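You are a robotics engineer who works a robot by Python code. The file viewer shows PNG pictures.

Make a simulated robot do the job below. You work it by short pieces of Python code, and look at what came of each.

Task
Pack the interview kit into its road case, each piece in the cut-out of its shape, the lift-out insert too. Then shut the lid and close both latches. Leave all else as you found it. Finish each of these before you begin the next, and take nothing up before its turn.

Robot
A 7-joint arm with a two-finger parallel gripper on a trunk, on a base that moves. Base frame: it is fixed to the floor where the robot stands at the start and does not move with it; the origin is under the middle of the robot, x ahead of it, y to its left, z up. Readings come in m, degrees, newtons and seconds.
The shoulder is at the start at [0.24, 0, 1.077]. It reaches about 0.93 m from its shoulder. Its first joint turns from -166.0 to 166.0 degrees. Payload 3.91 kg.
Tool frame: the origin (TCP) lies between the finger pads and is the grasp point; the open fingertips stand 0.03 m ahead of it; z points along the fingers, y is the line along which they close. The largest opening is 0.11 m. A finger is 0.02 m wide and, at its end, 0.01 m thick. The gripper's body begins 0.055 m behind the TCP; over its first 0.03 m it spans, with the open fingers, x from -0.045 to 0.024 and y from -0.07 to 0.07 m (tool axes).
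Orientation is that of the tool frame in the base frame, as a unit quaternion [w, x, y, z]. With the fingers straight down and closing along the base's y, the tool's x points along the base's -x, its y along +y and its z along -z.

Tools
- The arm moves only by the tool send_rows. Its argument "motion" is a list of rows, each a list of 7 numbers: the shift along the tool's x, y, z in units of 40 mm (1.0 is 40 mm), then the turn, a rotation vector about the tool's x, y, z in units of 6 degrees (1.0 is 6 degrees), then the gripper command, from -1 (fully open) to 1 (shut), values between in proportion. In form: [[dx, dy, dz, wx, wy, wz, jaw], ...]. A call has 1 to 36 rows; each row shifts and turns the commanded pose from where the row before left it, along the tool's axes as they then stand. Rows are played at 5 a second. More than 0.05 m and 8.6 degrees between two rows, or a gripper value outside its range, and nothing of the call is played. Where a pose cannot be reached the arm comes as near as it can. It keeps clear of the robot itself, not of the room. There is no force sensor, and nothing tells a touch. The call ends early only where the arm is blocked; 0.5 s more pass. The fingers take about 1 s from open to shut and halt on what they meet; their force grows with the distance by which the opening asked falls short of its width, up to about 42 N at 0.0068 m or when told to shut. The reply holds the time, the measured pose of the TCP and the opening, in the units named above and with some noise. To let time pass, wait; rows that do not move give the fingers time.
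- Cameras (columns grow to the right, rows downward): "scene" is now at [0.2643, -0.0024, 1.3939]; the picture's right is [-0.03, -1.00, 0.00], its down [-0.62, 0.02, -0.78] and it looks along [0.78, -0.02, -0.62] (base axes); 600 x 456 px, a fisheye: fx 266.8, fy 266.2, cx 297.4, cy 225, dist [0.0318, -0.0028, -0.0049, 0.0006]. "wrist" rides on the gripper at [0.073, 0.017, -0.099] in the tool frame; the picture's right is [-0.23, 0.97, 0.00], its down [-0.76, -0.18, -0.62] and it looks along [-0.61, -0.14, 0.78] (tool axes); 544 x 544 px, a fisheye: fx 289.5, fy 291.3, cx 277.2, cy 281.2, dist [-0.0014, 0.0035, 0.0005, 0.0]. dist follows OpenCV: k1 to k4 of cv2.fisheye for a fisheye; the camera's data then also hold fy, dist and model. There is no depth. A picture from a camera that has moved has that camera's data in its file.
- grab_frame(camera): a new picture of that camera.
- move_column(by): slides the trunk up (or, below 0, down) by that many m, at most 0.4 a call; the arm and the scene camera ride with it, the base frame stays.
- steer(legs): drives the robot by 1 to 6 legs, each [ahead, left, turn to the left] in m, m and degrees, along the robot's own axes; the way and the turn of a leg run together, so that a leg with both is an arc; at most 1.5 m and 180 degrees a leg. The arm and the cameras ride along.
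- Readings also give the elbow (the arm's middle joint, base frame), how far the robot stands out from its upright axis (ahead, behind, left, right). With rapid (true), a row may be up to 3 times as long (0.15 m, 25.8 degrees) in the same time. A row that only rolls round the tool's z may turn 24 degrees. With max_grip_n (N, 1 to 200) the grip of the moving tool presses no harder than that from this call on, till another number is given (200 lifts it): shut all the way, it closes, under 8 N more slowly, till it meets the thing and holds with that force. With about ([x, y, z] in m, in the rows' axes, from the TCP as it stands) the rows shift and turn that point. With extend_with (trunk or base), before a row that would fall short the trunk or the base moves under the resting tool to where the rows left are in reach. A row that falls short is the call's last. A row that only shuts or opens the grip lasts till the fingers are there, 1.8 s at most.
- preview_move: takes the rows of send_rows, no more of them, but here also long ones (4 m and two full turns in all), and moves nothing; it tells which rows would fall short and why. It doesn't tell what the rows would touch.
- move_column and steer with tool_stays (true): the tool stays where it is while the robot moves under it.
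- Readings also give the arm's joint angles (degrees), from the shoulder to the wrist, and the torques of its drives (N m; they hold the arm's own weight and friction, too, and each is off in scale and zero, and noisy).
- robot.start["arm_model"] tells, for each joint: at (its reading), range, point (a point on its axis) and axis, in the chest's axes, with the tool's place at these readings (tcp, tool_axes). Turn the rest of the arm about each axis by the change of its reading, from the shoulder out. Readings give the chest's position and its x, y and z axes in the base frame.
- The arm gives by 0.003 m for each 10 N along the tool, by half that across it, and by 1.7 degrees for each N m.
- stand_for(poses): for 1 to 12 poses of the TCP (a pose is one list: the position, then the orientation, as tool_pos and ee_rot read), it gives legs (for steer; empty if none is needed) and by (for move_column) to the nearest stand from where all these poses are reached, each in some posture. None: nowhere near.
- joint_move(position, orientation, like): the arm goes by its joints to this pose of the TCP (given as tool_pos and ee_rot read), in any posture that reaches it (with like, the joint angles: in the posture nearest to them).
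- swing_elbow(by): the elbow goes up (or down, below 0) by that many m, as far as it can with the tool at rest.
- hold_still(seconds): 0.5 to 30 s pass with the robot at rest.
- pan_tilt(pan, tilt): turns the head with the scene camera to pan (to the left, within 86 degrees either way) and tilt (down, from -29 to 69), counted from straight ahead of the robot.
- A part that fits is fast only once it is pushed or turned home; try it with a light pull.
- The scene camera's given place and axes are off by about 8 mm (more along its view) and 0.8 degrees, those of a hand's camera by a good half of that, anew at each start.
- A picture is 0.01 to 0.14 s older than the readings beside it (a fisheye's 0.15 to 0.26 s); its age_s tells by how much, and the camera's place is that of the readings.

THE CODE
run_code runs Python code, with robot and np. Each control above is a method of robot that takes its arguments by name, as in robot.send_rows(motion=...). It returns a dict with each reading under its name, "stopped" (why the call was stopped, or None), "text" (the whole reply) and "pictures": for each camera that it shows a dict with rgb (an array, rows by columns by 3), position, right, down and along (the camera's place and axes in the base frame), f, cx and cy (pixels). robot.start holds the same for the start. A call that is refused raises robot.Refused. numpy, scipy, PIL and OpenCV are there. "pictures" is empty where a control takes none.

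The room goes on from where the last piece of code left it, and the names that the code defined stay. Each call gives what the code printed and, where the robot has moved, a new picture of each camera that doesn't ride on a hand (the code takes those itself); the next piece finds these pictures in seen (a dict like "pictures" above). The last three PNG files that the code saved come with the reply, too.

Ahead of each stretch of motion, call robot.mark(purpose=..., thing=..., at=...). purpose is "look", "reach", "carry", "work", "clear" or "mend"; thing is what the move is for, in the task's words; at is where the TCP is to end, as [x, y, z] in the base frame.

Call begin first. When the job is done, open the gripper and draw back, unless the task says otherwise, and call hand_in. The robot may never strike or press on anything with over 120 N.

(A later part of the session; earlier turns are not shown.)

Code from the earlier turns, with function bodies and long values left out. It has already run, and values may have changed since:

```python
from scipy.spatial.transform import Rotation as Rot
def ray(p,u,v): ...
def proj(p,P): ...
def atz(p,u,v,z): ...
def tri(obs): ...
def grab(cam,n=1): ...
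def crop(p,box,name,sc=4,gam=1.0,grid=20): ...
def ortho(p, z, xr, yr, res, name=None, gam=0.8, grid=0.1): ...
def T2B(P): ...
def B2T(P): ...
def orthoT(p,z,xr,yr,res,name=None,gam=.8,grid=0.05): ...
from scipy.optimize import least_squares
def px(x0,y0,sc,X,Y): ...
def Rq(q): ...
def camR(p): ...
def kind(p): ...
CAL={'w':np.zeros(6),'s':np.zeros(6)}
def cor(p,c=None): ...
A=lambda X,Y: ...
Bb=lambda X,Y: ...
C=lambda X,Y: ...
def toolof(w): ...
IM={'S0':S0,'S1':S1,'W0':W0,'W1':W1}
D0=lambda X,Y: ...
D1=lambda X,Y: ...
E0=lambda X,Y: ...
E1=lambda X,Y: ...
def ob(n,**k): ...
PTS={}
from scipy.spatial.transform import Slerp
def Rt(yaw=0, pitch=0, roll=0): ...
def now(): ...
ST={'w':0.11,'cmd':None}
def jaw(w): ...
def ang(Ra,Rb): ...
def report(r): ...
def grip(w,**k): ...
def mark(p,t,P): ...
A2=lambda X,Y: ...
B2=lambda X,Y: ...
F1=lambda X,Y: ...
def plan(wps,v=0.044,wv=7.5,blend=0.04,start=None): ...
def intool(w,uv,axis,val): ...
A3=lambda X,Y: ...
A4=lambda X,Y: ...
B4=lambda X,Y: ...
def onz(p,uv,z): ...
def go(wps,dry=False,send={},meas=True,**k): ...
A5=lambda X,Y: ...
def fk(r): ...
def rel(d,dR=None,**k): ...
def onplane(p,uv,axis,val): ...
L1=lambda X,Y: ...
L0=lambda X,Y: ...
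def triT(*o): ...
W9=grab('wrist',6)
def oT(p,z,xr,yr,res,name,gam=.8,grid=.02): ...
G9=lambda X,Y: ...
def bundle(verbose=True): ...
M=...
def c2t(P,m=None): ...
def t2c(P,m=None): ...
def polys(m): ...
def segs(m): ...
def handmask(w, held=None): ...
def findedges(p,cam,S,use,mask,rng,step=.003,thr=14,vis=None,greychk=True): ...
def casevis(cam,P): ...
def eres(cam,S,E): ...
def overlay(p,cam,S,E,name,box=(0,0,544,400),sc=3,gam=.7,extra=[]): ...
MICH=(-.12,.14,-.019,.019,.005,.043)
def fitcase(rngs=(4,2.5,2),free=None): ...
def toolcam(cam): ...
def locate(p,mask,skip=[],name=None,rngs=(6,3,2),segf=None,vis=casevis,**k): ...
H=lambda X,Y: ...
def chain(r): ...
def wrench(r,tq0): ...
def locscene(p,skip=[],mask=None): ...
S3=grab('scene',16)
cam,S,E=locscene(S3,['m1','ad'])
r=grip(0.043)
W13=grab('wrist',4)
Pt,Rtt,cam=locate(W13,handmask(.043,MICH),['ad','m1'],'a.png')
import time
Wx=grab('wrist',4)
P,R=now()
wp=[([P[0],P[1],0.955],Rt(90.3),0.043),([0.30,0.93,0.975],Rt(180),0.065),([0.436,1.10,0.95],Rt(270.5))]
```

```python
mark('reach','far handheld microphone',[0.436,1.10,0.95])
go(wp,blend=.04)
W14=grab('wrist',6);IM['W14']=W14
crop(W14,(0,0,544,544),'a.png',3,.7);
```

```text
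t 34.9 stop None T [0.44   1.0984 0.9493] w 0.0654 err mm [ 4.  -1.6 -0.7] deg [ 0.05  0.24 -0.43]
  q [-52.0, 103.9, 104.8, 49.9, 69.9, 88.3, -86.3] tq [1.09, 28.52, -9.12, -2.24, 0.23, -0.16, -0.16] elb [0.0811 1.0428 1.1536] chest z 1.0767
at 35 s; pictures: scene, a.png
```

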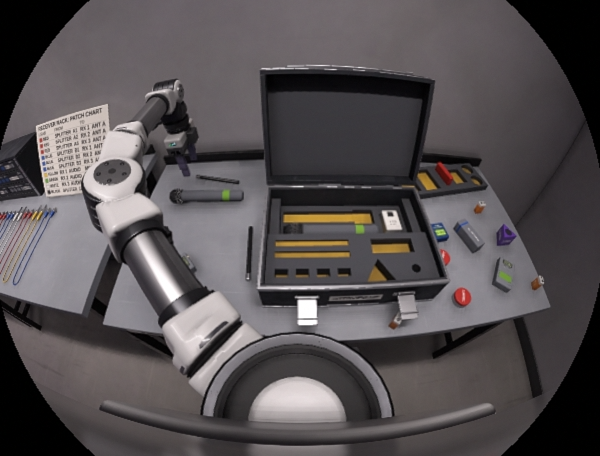

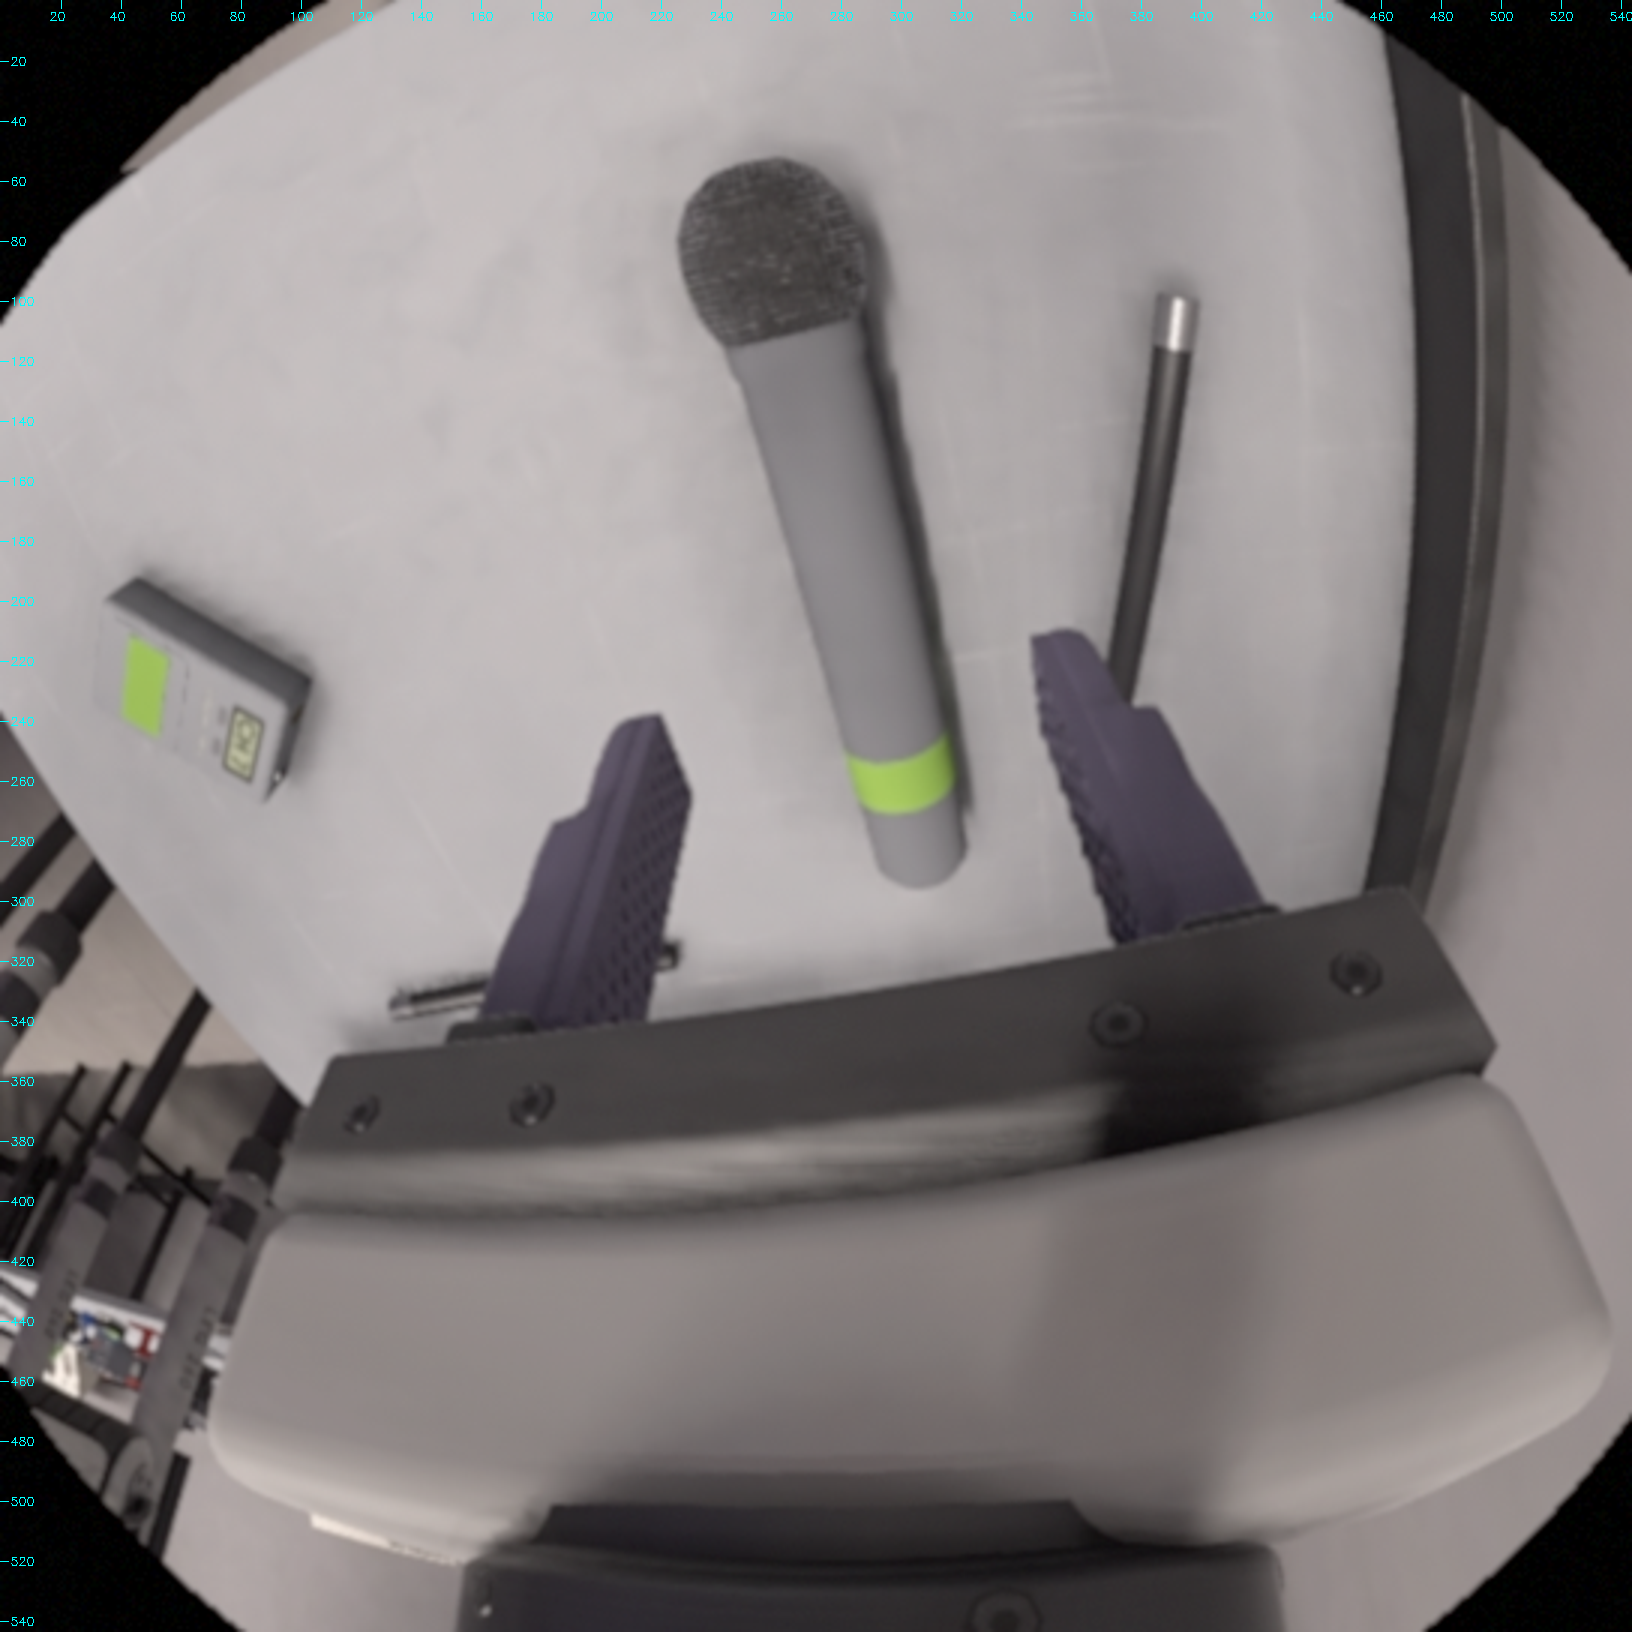

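```python
oT(W14,.799,(.38,.58),(.93,1.25),.00025,'a.png')
```

```text
at 35 s; pictures: a.png
```

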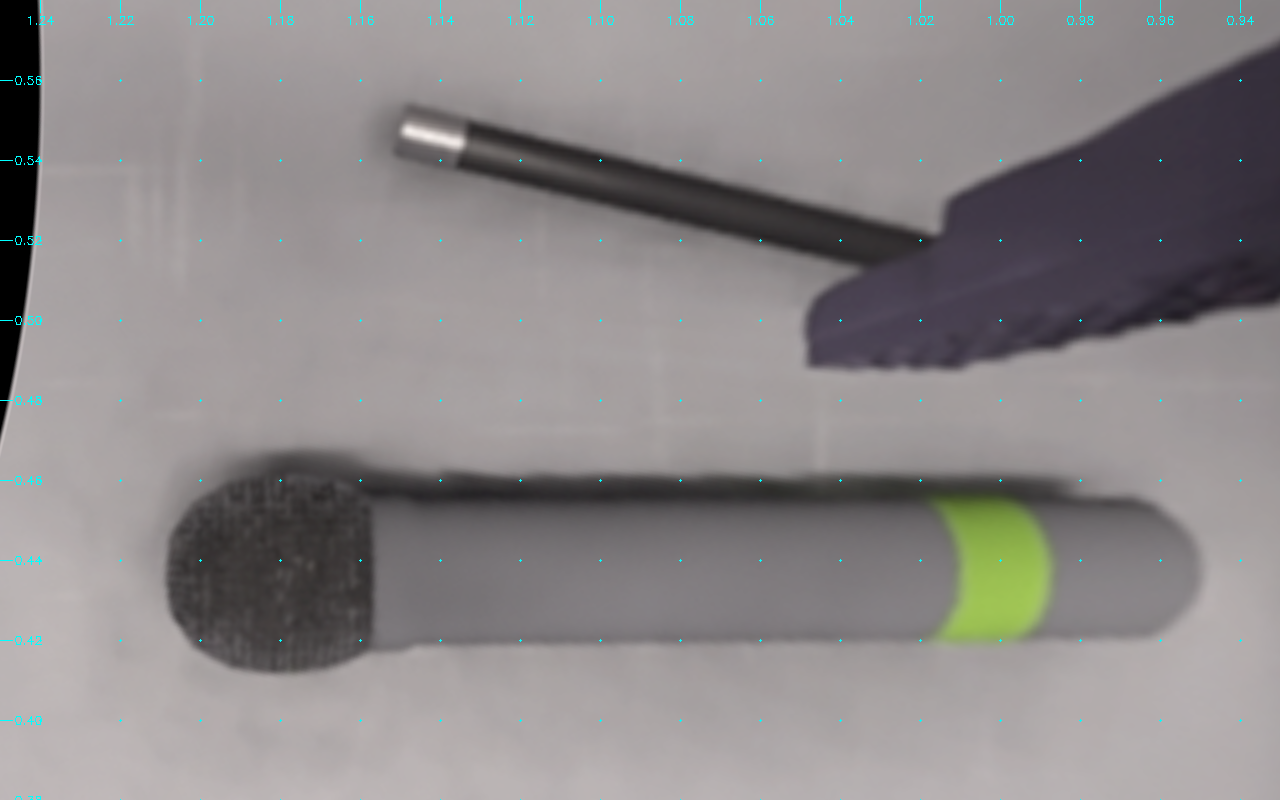

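```python
Wn=grab('wrist',6);print(np.abs(Wn['rgb'].astype(int)-W14['rgb']).mean(),now()[0],toolof(W14)[0]-toolof(Wn)[0])
W14=Wn;IM['W14']=Wn
crop(W14,(20,180,120,280),'a.png',9,.9,10);
for n in ['g1','g2','g3','g4','d1','d2','d3','d4']:print(n,(proj(cor(W14),PTS[n])-[20,180]+.5)*9)
```

```text
4.0195447664359865 [0.44   1.0984 0.9493] [0. 0. 0.]
g1 [161.6192 529.9278]
g2 [184.9367 285.2067]
g3 [306.0049 351.5949]
g4 [272.6873 591.382 ]
d1 [465.6112 679.5478]
d2 [499.5031 492.9877]
d3 [590.0875 543.5864]
d4 [551.4505 726.646 ]
at 35 s; pictures: a.png
```

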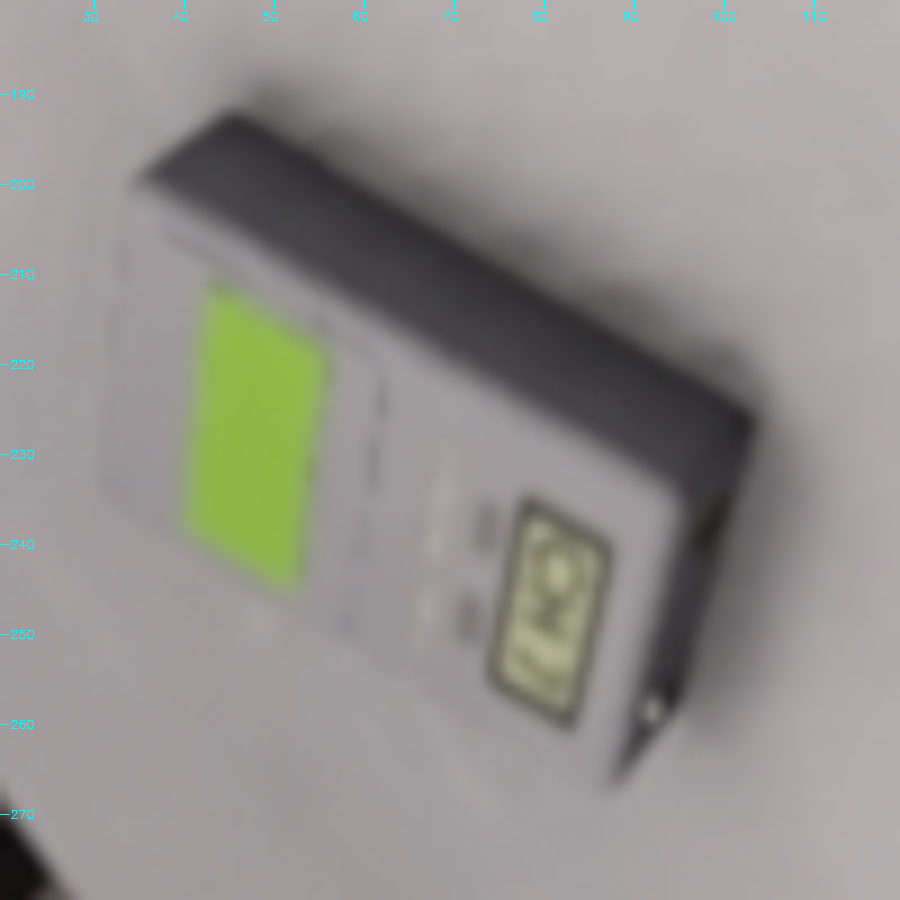

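```python
def plan(wps,v=0.044,wv=7.5,blend=0.04,start=None,settle=1):
    P0,R0=start if start is not None else (ST['cmd'] if ST['cmd'] is not None else now())
    Ps=[np.array(P0,float)];Rs=[R0];Ws=[ST['w']]
    for wp in wps:
        Ps.append(np.array(wp[0],float));Rs.append(wp[1] if len(wp)>1 and wp[1] is not None else Rs[-1]);Ws.append(wp[2] if len(wp)>2 else Ws[-1])
    def rl(Ra,Rb):
        rv=np.degrees(Rot.from_matrix(Ra.T@Rb).as_rotvec());return np.linalg.norm(rv)/wv
    L=[max(np.linalg.norm(Ps[i+1]-Ps[i])/v,rl(Rs[i],Rs[i+1]),1e-3) for i in range(len(Ps)-1)]
    K=np.concatenate([[0],np.cumsum(L)]);sl=Slerp(K,Rot.from_matrix(np.array(Rs)));Ps=np.array(Ps)
    lin=lambda s:np.array([np.interp(s,K,Ps[:,i]) for i in range(3)])
    def pos(s):
        for i in range(1,len(K)-1):
            b=min(blend/v,L[i-1]/2,L[i]/2)
            if abs(s-K[i])<b:
                t=(s-K[i]+b)/(2*b);return (1-t)**2*lin(K[i]-b)+2*t*(1-t)*Ps[i]+t*t*lin(K[i]+b)
        return lin(s)
    n=max(1,int(np.ceil(K[-1])))
    while True:
        wts=np.ones(n)
        if n>=3: wts[0]=.6;wts[-1]=.3
        if n>=5: wts[-3]=.8;wts[-2]=.45;wts[-1]=.12
        if K[-1]/wts.sum()<=1.0:break
        n+=1
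    ss=np.minimum(np.cumsum(wts)/wts.sum()*K[-1],K[-1])
    rows=[];Pp,Rp=Ps[0],Rs[0];sp=0;ST['poses']=[]
    for s in ss:
        P=pos(s);R=sl(s).as_matrix()
        seg=min(int(np.searchsorted(K,sp+1e-9,side='right')),len(K)-1)
        if s>=K[-1]-1e-9: seg=len(K)-1
        rows.append([*(Rp.T@(P-Pp)/.04),*(np.degrees(Rot.from_matrix(Rp.T@R).as_rotvec())/6),jaw(Ws[seg])]);Pp,Rp=P,R;sp=s;ST['poses'].append((P,R))
    rows+=[[0,0,0,0,0,0,rows[-1][6]]]*settle
    return [[float(x) for x in r] for r in rows],(Ps[-1],Rs[-1]),Ws[-1]
mark('reach','far handheld microphone',[0.435,1.093,0.8232])
go([([0.435,1.093,0.8232],Rt(270,0,1.7))],v=.035,settle=0)
grip(0)
W15=grab('wrist',4);IM['W15']=W15
crop(W15,(100,0,450,350),'a.png',3,.8);
```

```text
t 36.4 stop None T [0.4343 1.0953 0.8235] w 0.0654 err mm [-0.7  2.3  0.3] deg [ 0.03 -0.07  0.26]
  q [-53.0, 95.5, 109.9, 55.2, 75.6, 77.1, -90.5] tq [0.89, 27.78, -9.45, -1.78, 0.28, -0.16, -0.21] elb [0.0785 1.054  1.1002] chest z 1.0767
t 37.6 stop None T [0.4343 1.0954 0.8236] w 0.0354 err mm [-0.7  2.4  0.4] deg [ 0.03 -0.06  0.27]
  q [-53.0, 95.5, 109.9, 55.2, 75.6, 77.1, -90.5] tq [1.7, 27.81, -9.34, -2.08, 0.24, -0.08, -0.19] elb [0.0785 1.054  1.1002] chest z 1.0767
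at 38 s; pictures: scene, a.png
```

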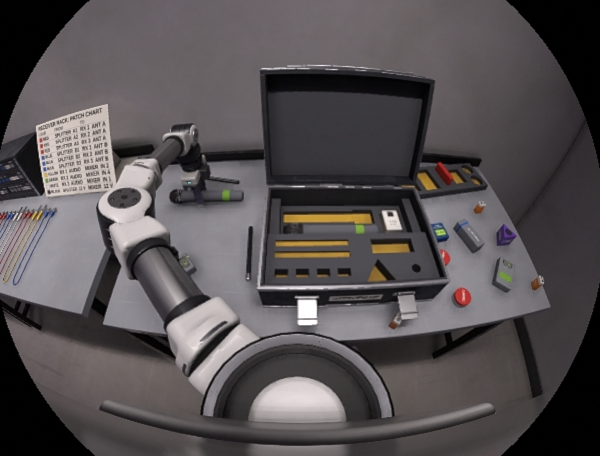

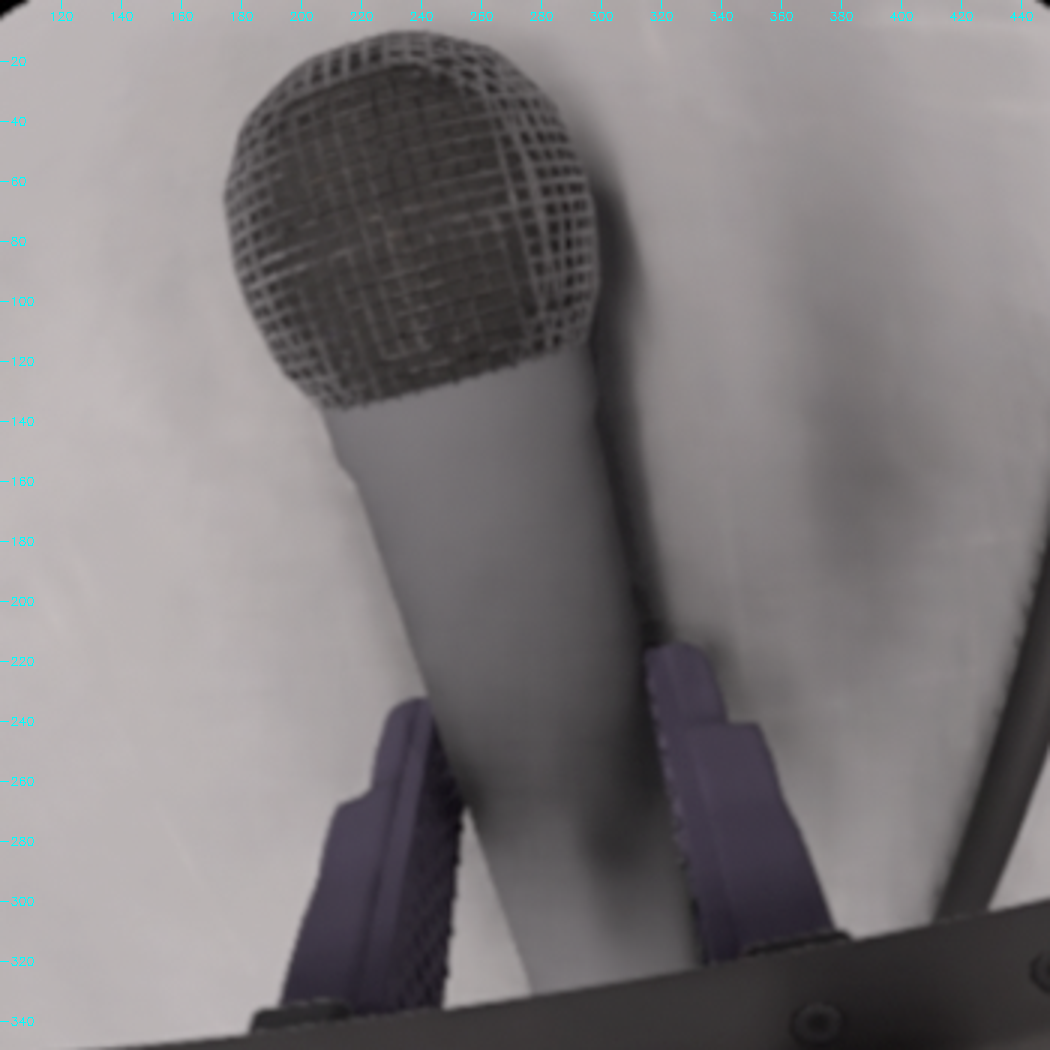

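```python
G=lambda X,Y:px(100,0,3,X,Y)
for XY in [(322,408),(588,343),(405,31),(222,200),(600,255),(425,690),(532,992)]: print(XY,intool(W15,G(*XY),2,.0245))
xb=np.mean([intool(W15,G(*XY),2,.0245)[0] for XY in[(322,408),(588,343)]]);xc=xb+.0513-.1252;print('centre x',xc)
vt=(M['mb0']+M['mb1'])/2+xc;tg=c2t([M['m2'],vt,0.872]);print(tg)
P,R=now()
wp=[([P[0],P[1],0.94],R),([0.28,0.99,0.965],Rt(190)),([0.29,0.79,0.962],Rt(105)),([tg[0],tg[1],0.955],Rt(90.3)),(tg,Rt(90.3))]
go(wp,dry=True)
mark('carry','far handheld microphone',tg)
go(wp,blend=.03)
W16=grab('wrist',4);IM['W16']=W16
MICB=(-.14,.12,-.025,.025,.0,.049)
Pt,Rtt,cam=locate(W16,handmask(.0355,MICB),['ad','m1'],'a.png')
```

```text
(322, 408) [ 0.064  -0.0205  0.0245]
(588, 343) [0.0635 0.0189 0.0245]
(405, 31) [0.1148 0.0059 0.0245]
(222, 200) [ 0.0992 -0.025   0.0245]
(600, 255) [0.0758 0.0233 0.0245]
(425, 690) [ 0.0144 -0.0192  0.0245]
(532, 992) [-0.062  -0.019   0.0245]
centre x -0.01012812523648314
[0.3331 0.6916 0.872 ]
33 every row is in reach
t 44.4 stop None T [0.3309 0.6903 0.8706] w 0.0354 err mm [-2.2 -1.4 -1.4] deg [ 0.23 -0.05 -0.12]
  q [-40.2, 97.4, 95.9, 102.7, 84.2, 82.8, 27.6] tq [1.6, 21.33, -13.2, 0.15, 0.22, -0.17, -0.12] elb [0.1324 0.9902 1.1192] chest z 1.0753
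locate n 176 mad 0.09 jit [-1.2  0.7 -0.4  0.5  0.3 -1.9] tool(case) [0.3322 0.6897 0.8713] rot [90.01 -0.09  0.19]
at 44 s; pictures: scene, a.png
```

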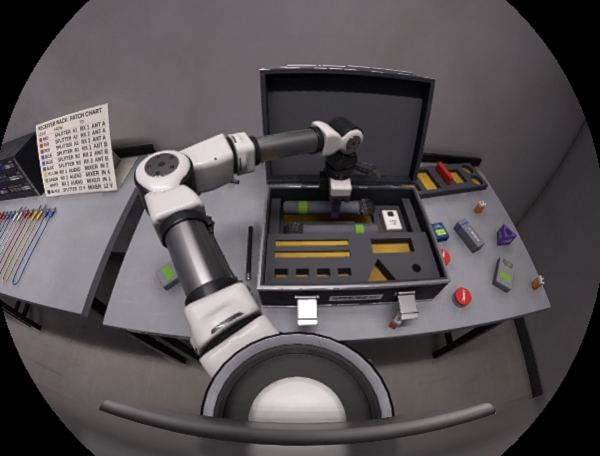

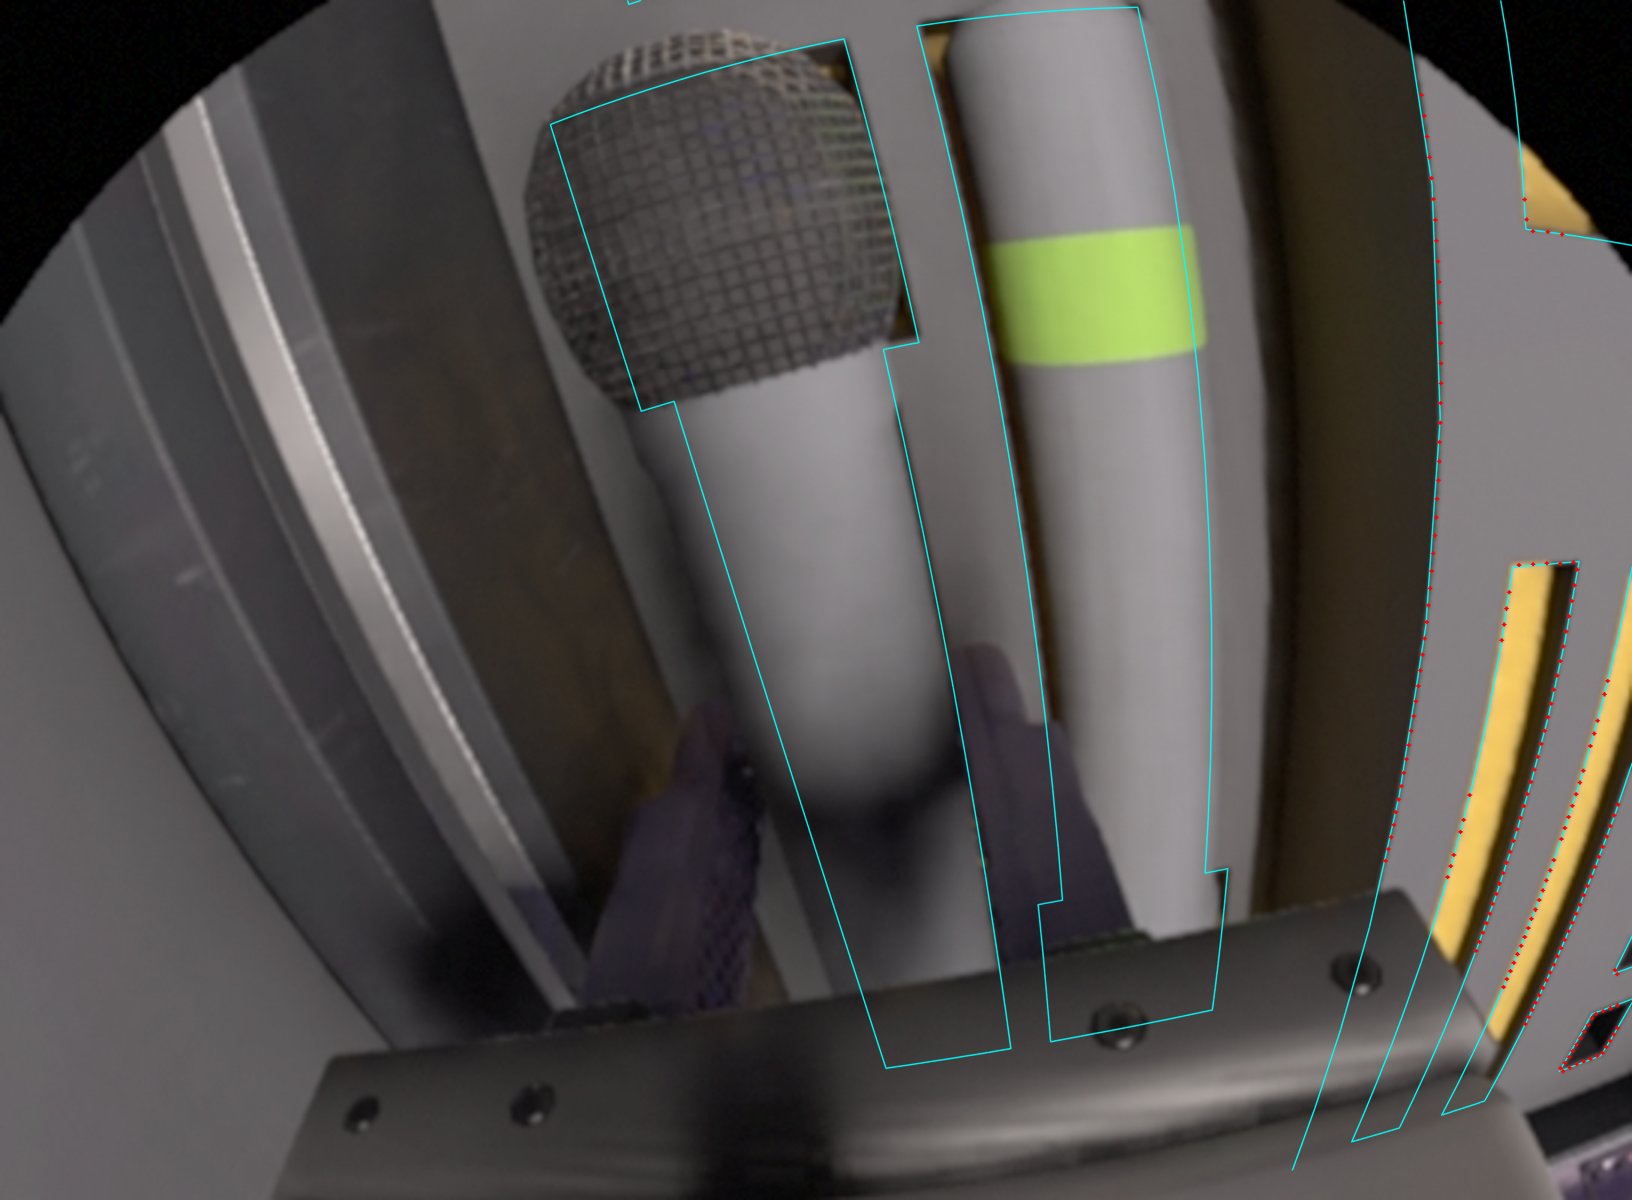

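```python
def tocase(Pt,target,rotz=0,via=None,**k):
    # move by the gap between the located pose and a target given in the case frame
    d=c2t(target)-Pt;P,R=now();R2=Rot.from_euler('z',rotz,degrees=True).as_matrix()@R
    wps=[(P+d,R2)] if via is None else [(P+[d[0],d[1],d[2]*via],R2),(P+d,R2)]
    return go(wps,**k)
mark('carry','far handheld microphone',[0.3326,0.6912,0.844])
tocase(Pt,[.3326,.6912,.844],via=.3,v=.014,blend=.005)
W17=grab('wrist',4);IM['W17']=W17
Pt,Rtt,cam=locate(W17,handmask(.0355,MICB),['ad','m1'],'a.png')
```

```text
t 45.2 stop None T [0.3316 0.6926 0.8467] w 0.0355 err mm [0.4 0.9 3.3] deg [ 0.43 -0.01 -0.06]
  q [-39.8, 95.8, 98.4, 102.3, 86.4, 81.3, 27.5] tq [1.13, 17.27, -9.91, -0.44, 0.14, -0.14, -0.06] elb [0.1357 0.99   1.1062] chest z 1.0756
locate n 109 mad 0.07 jit [-2.  -0.1  0.1 -2.   1.2 -2.8] tool(case) [0.3337 0.6918 0.8467] rot [90.02 -0.13  0.76]
at 45 s; pictures: scene, a.png
```

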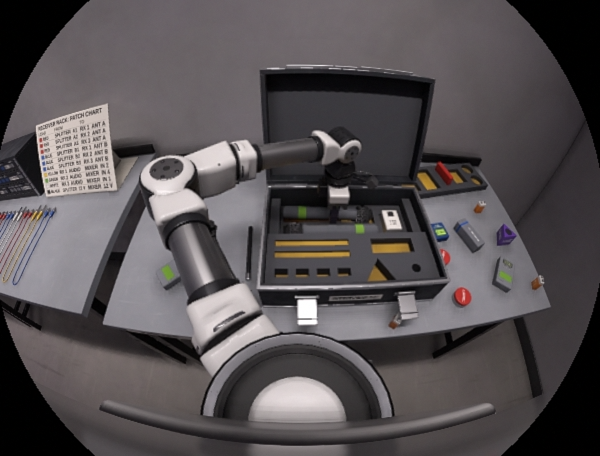

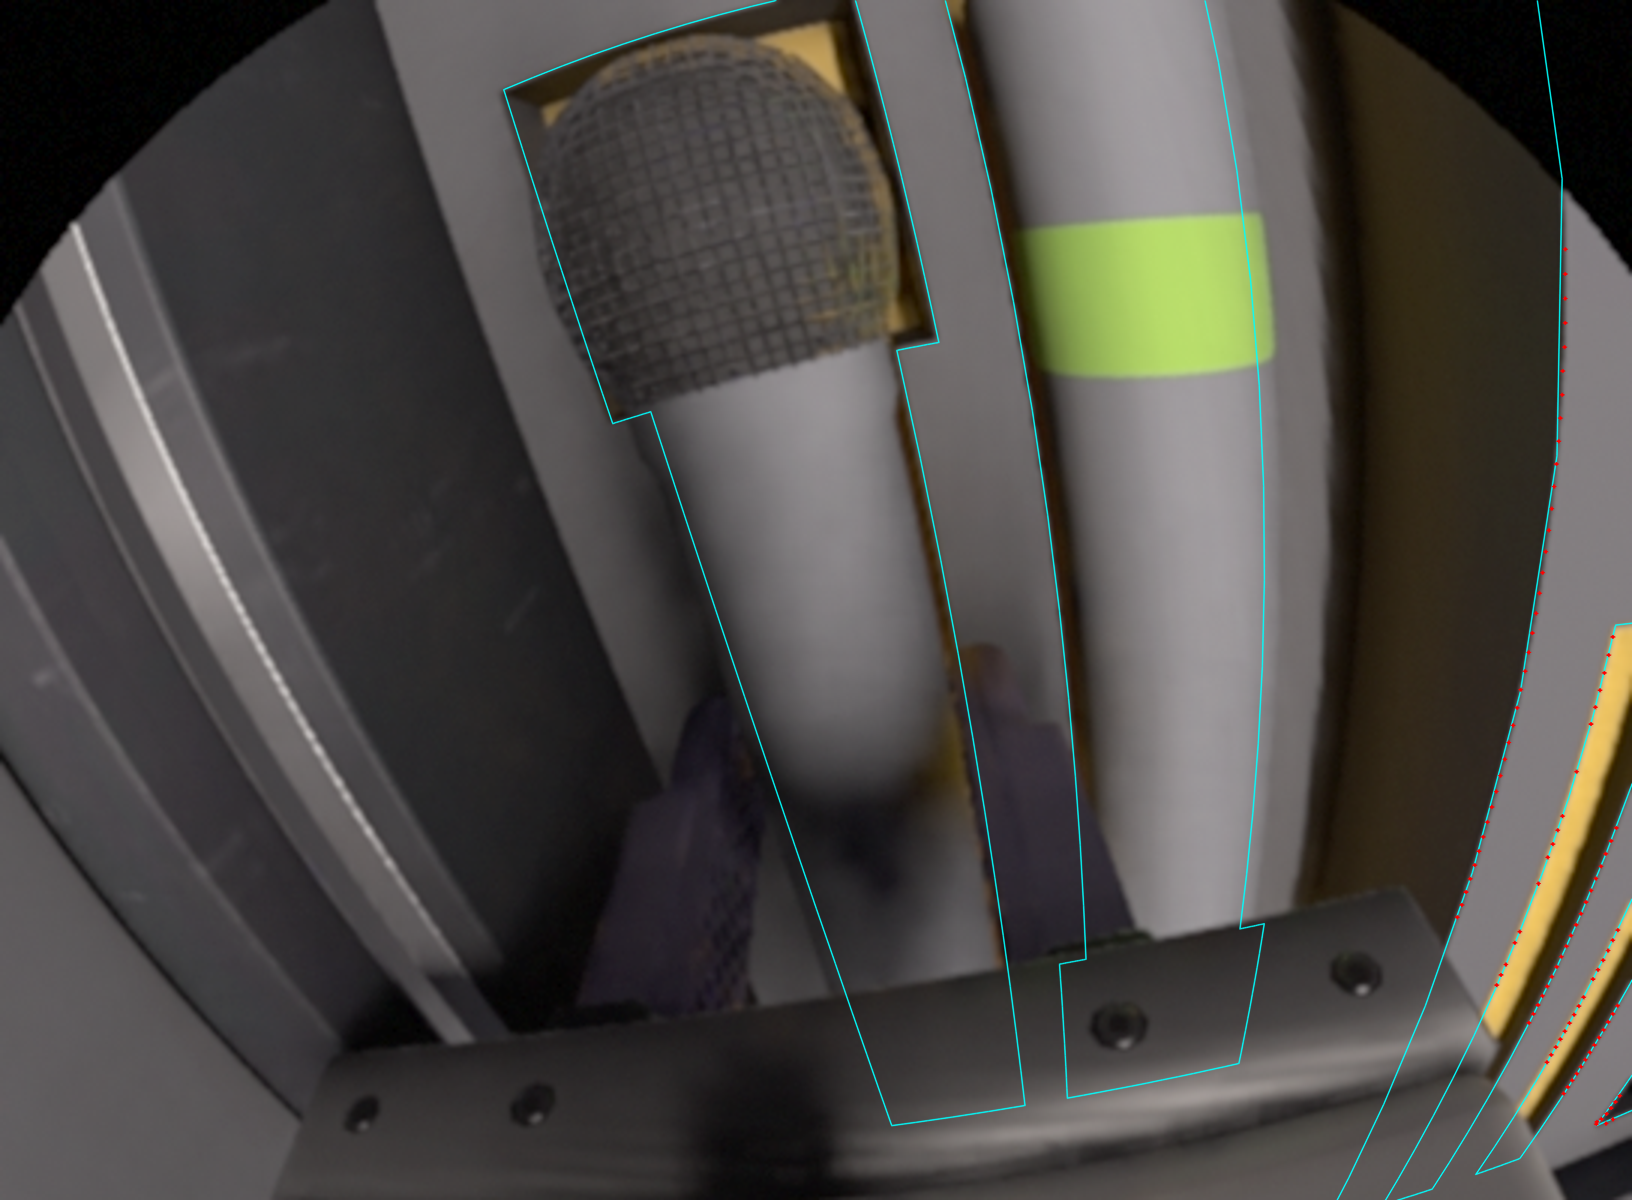

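```python
S4=grab('scene',16)
cs,S,E=locscene(S4,['m1','ad','m2'])
overlay(S4,cs,S,None,'b.png',(270,195,400,245),10,.55)
crop(S4,(270,195,400,245),'c.png',10,.55,10)
for XY in [(630,412),(888,341),(705,34),(532,205),(898,255)]: print(XY,intool(W17,H(*XY),2,.0245))
```

```text
357 0.2090521082558488 [ 0.0003  0.0013  0.0018 -0.0004 -0.0008  0.0009]
(630, 412) [ 0.0631 -0.0195  0.0245]
(888, 341) [0.0638 0.019  0.0245]
(705, 34) [0.1144 0.0057 0.0245]
(532, 205) [ 0.0979 -0.0239  0.0245]
(898, 255) [0.0758 0.0231 0.0245]
at 45 s; pictures: b.png, c.png
```

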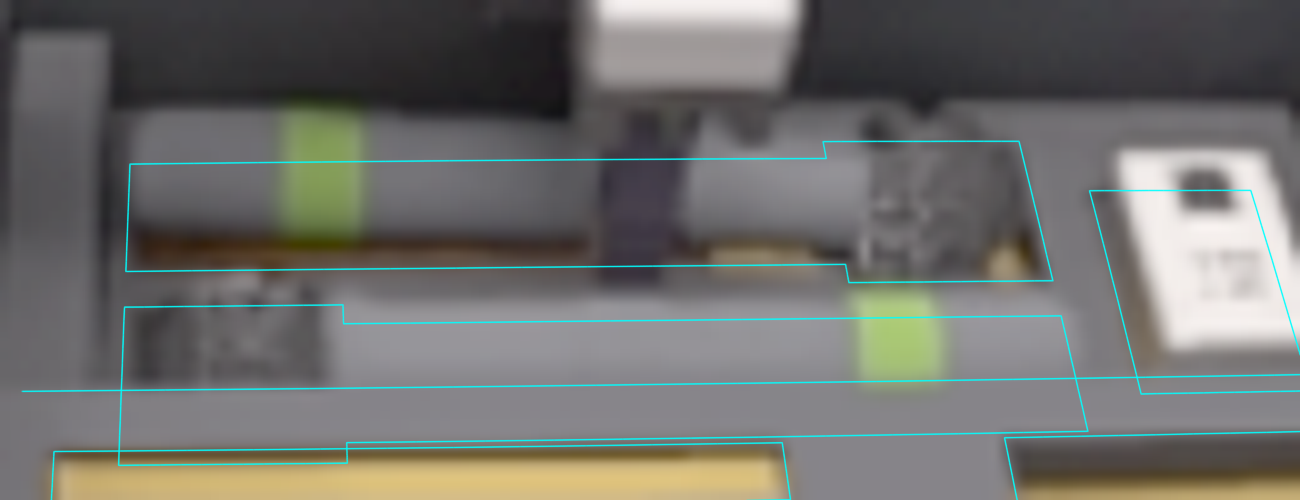

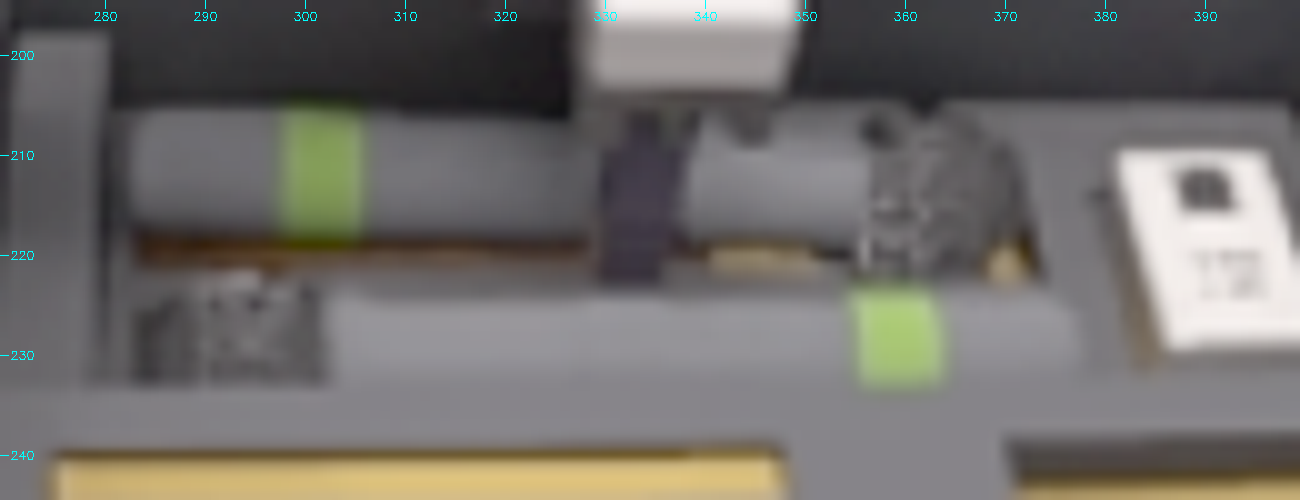

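```python
mark('carry','far handheld microphone',[0.333,0.69,0.846])
rel([-.0008,-.0022,.0005],settle=0)
mark('clear','far handheld microphone',[0.333,0.69,0.846])
grip(0.043)
W18=grab('wrist',4);IM['W18']=W18
Pt,Rtt,cam=locate(W18,handmask(.043,MICB),['ad','m1'],'a.png')
S5=grab('scene',10);crop(S5,(270,195,400,245),'c.png',10,.55,10);
```

```text
t 45.7 stop None T [0.3324 0.6918 0.8464] w 0.0355 err mm [ 1.6  1.5 -0.7] deg [-0.38  0.16  0.04]
  q [-39.7, 95.7, 98.3, 102.2, 86.3, 81.2, 27.5] tq [2.3, 17.52, -11.23, 1.32, 0.08, -0.83, -0.18] elb [0.1344 0.9868 1.1056] chest z 1.0745
t 46.4 stop None T [0.3326 0.6906 0.8462] w 0.0436 err mm [ 1.7  0.2 -0.9] deg [-0.38  0.15  0.14]
  q [-39.7, 95.6, 98.2, 102.2, 86.3, 81.1, 27.5] tq [2.26, 17.78, -10.67, 0.69, 0.2, -0.55, -0.26] elb [0.1344 0.9868 1.1056] chest z 1.0745
locate n 109 mad 0.04 jit [-0.3 -0.3  0.3  0.1 -0.3 -0.5] tool(case) [0.333  0.69   0.8458] rot [90.01  0.06  0.26]
at 46 s; pictures: scene, a.png, c.png
```

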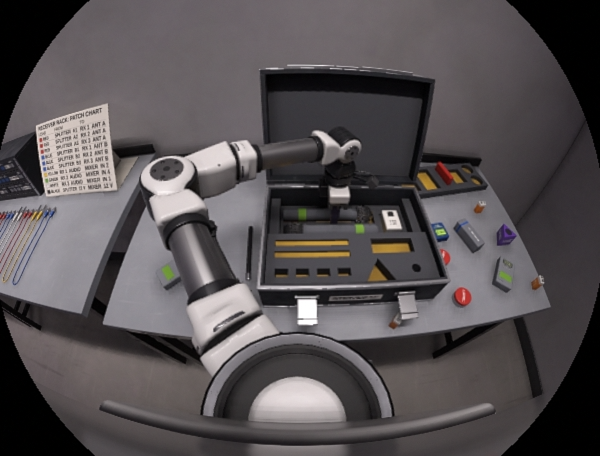

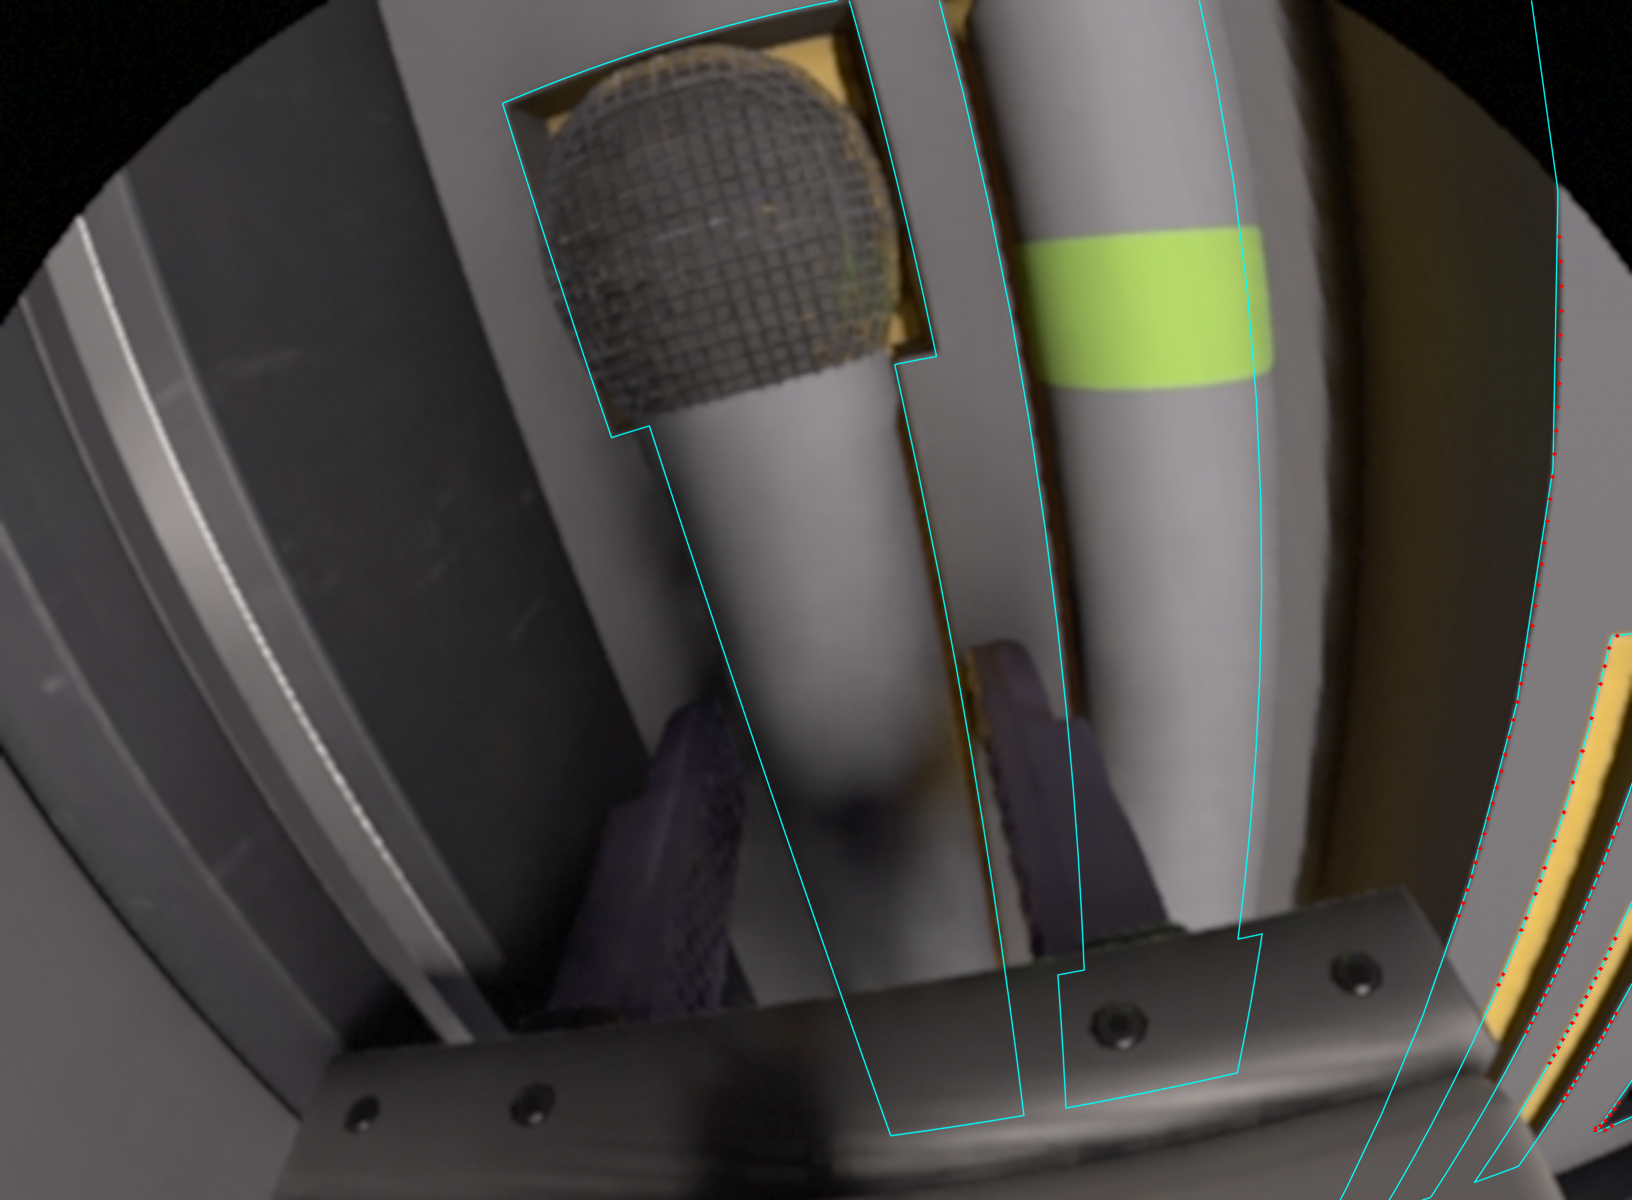

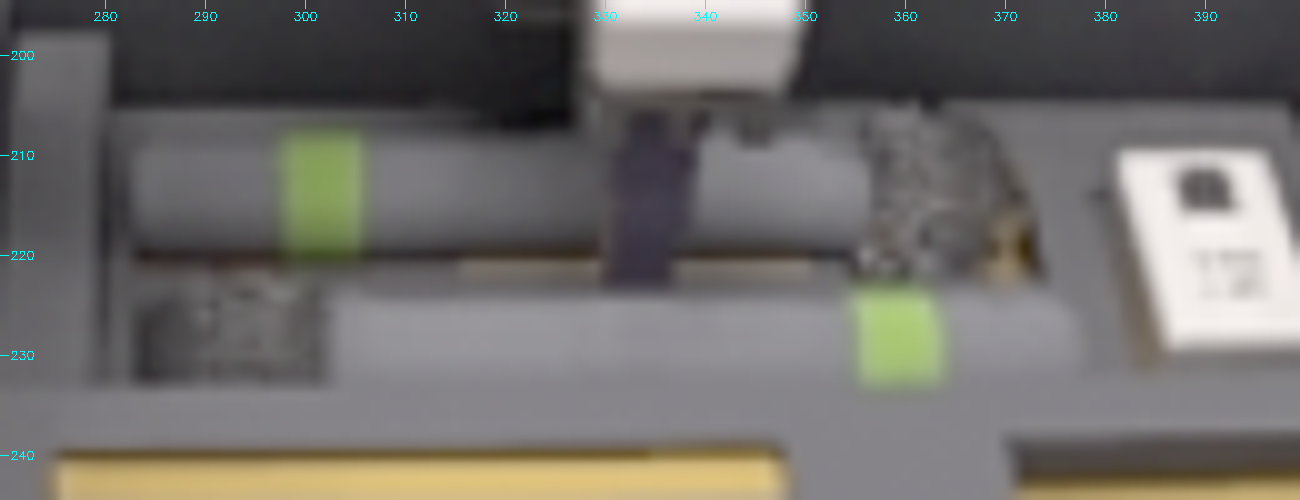

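```python
P,R=now()
mark('clear','far handheld microphone',[0.28,0.72,0.97])
go([([P[0],P[1],0.93],Rt(90.3)),([0.28,0.72,0.97],Rt(110),.03)],blend=.03,settle=0)
mark('reach','far antenna',[0.45,1.0,0.97])
r=robot.steer(legs=[[0.038,0.17,0]]);ST['cmd']=None;report(r);print(B2T([*r['robot x, y, heading'][:2],0]),r['robot x, y, heading'])
wp=[([0.36,0.99,0.975],Rt(150)),([0.46,1.0,0.975],Rt(180))]
go(wp,dry=True)
go(wp)
W19=grab('wrist',6);IM['W19']=W19
crop(W19,(0,0,544,420),'a.png',3,.7);
```

```text
t 48.2 stop None T [0.278  0.7182 0.9659] w 0.0307 err mm [-2.  -1.8 -4.1] deg [-0.25 -0.51  0.05]
  q [-50.0, 105.2, 85.6, 113.4, 74.7, 87.5, 5.7] tq [1.67, 16.86, -11.0, -1.85, 0.13, -0.07, -0.12] elb [0.0887 1.0267 1.1758] chest z 1.0773
t 50.3 stop None T [0.3172 0.8898 0.9659] w 0.0307 err mm None deg None
  q [-50.0, 105.2, 85.7, 113.3, 74.7, 87.6, 5.8] tq [1.82, 17.9, -11.41, -1.71, 0.24, -0.06, -0.17] elb [0.1278 1.2014 1.1743] chest z 1.0782
[-0.3649  0.9639  0.    ] [0.2239, 0.5716, 10.7]
13 every row is in reach
t 53.9 stop None T [0.4616 1.0007 0.9752] w 0.0307 err mm [1.6 0.7 0.2] deg [ 0.04  0.03 -0.03]
  q [-45.2, 107.3, 95.0, 80.5, 72.2, 88.2, -34.6] tq [1.94, 23.01, -11.35, -1.96, 0.2, -0.16, -0.22] elb [0.1438 1.1781 1.1856] chest z 1.0762
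at 54 s; pictures: scene, a.png
```

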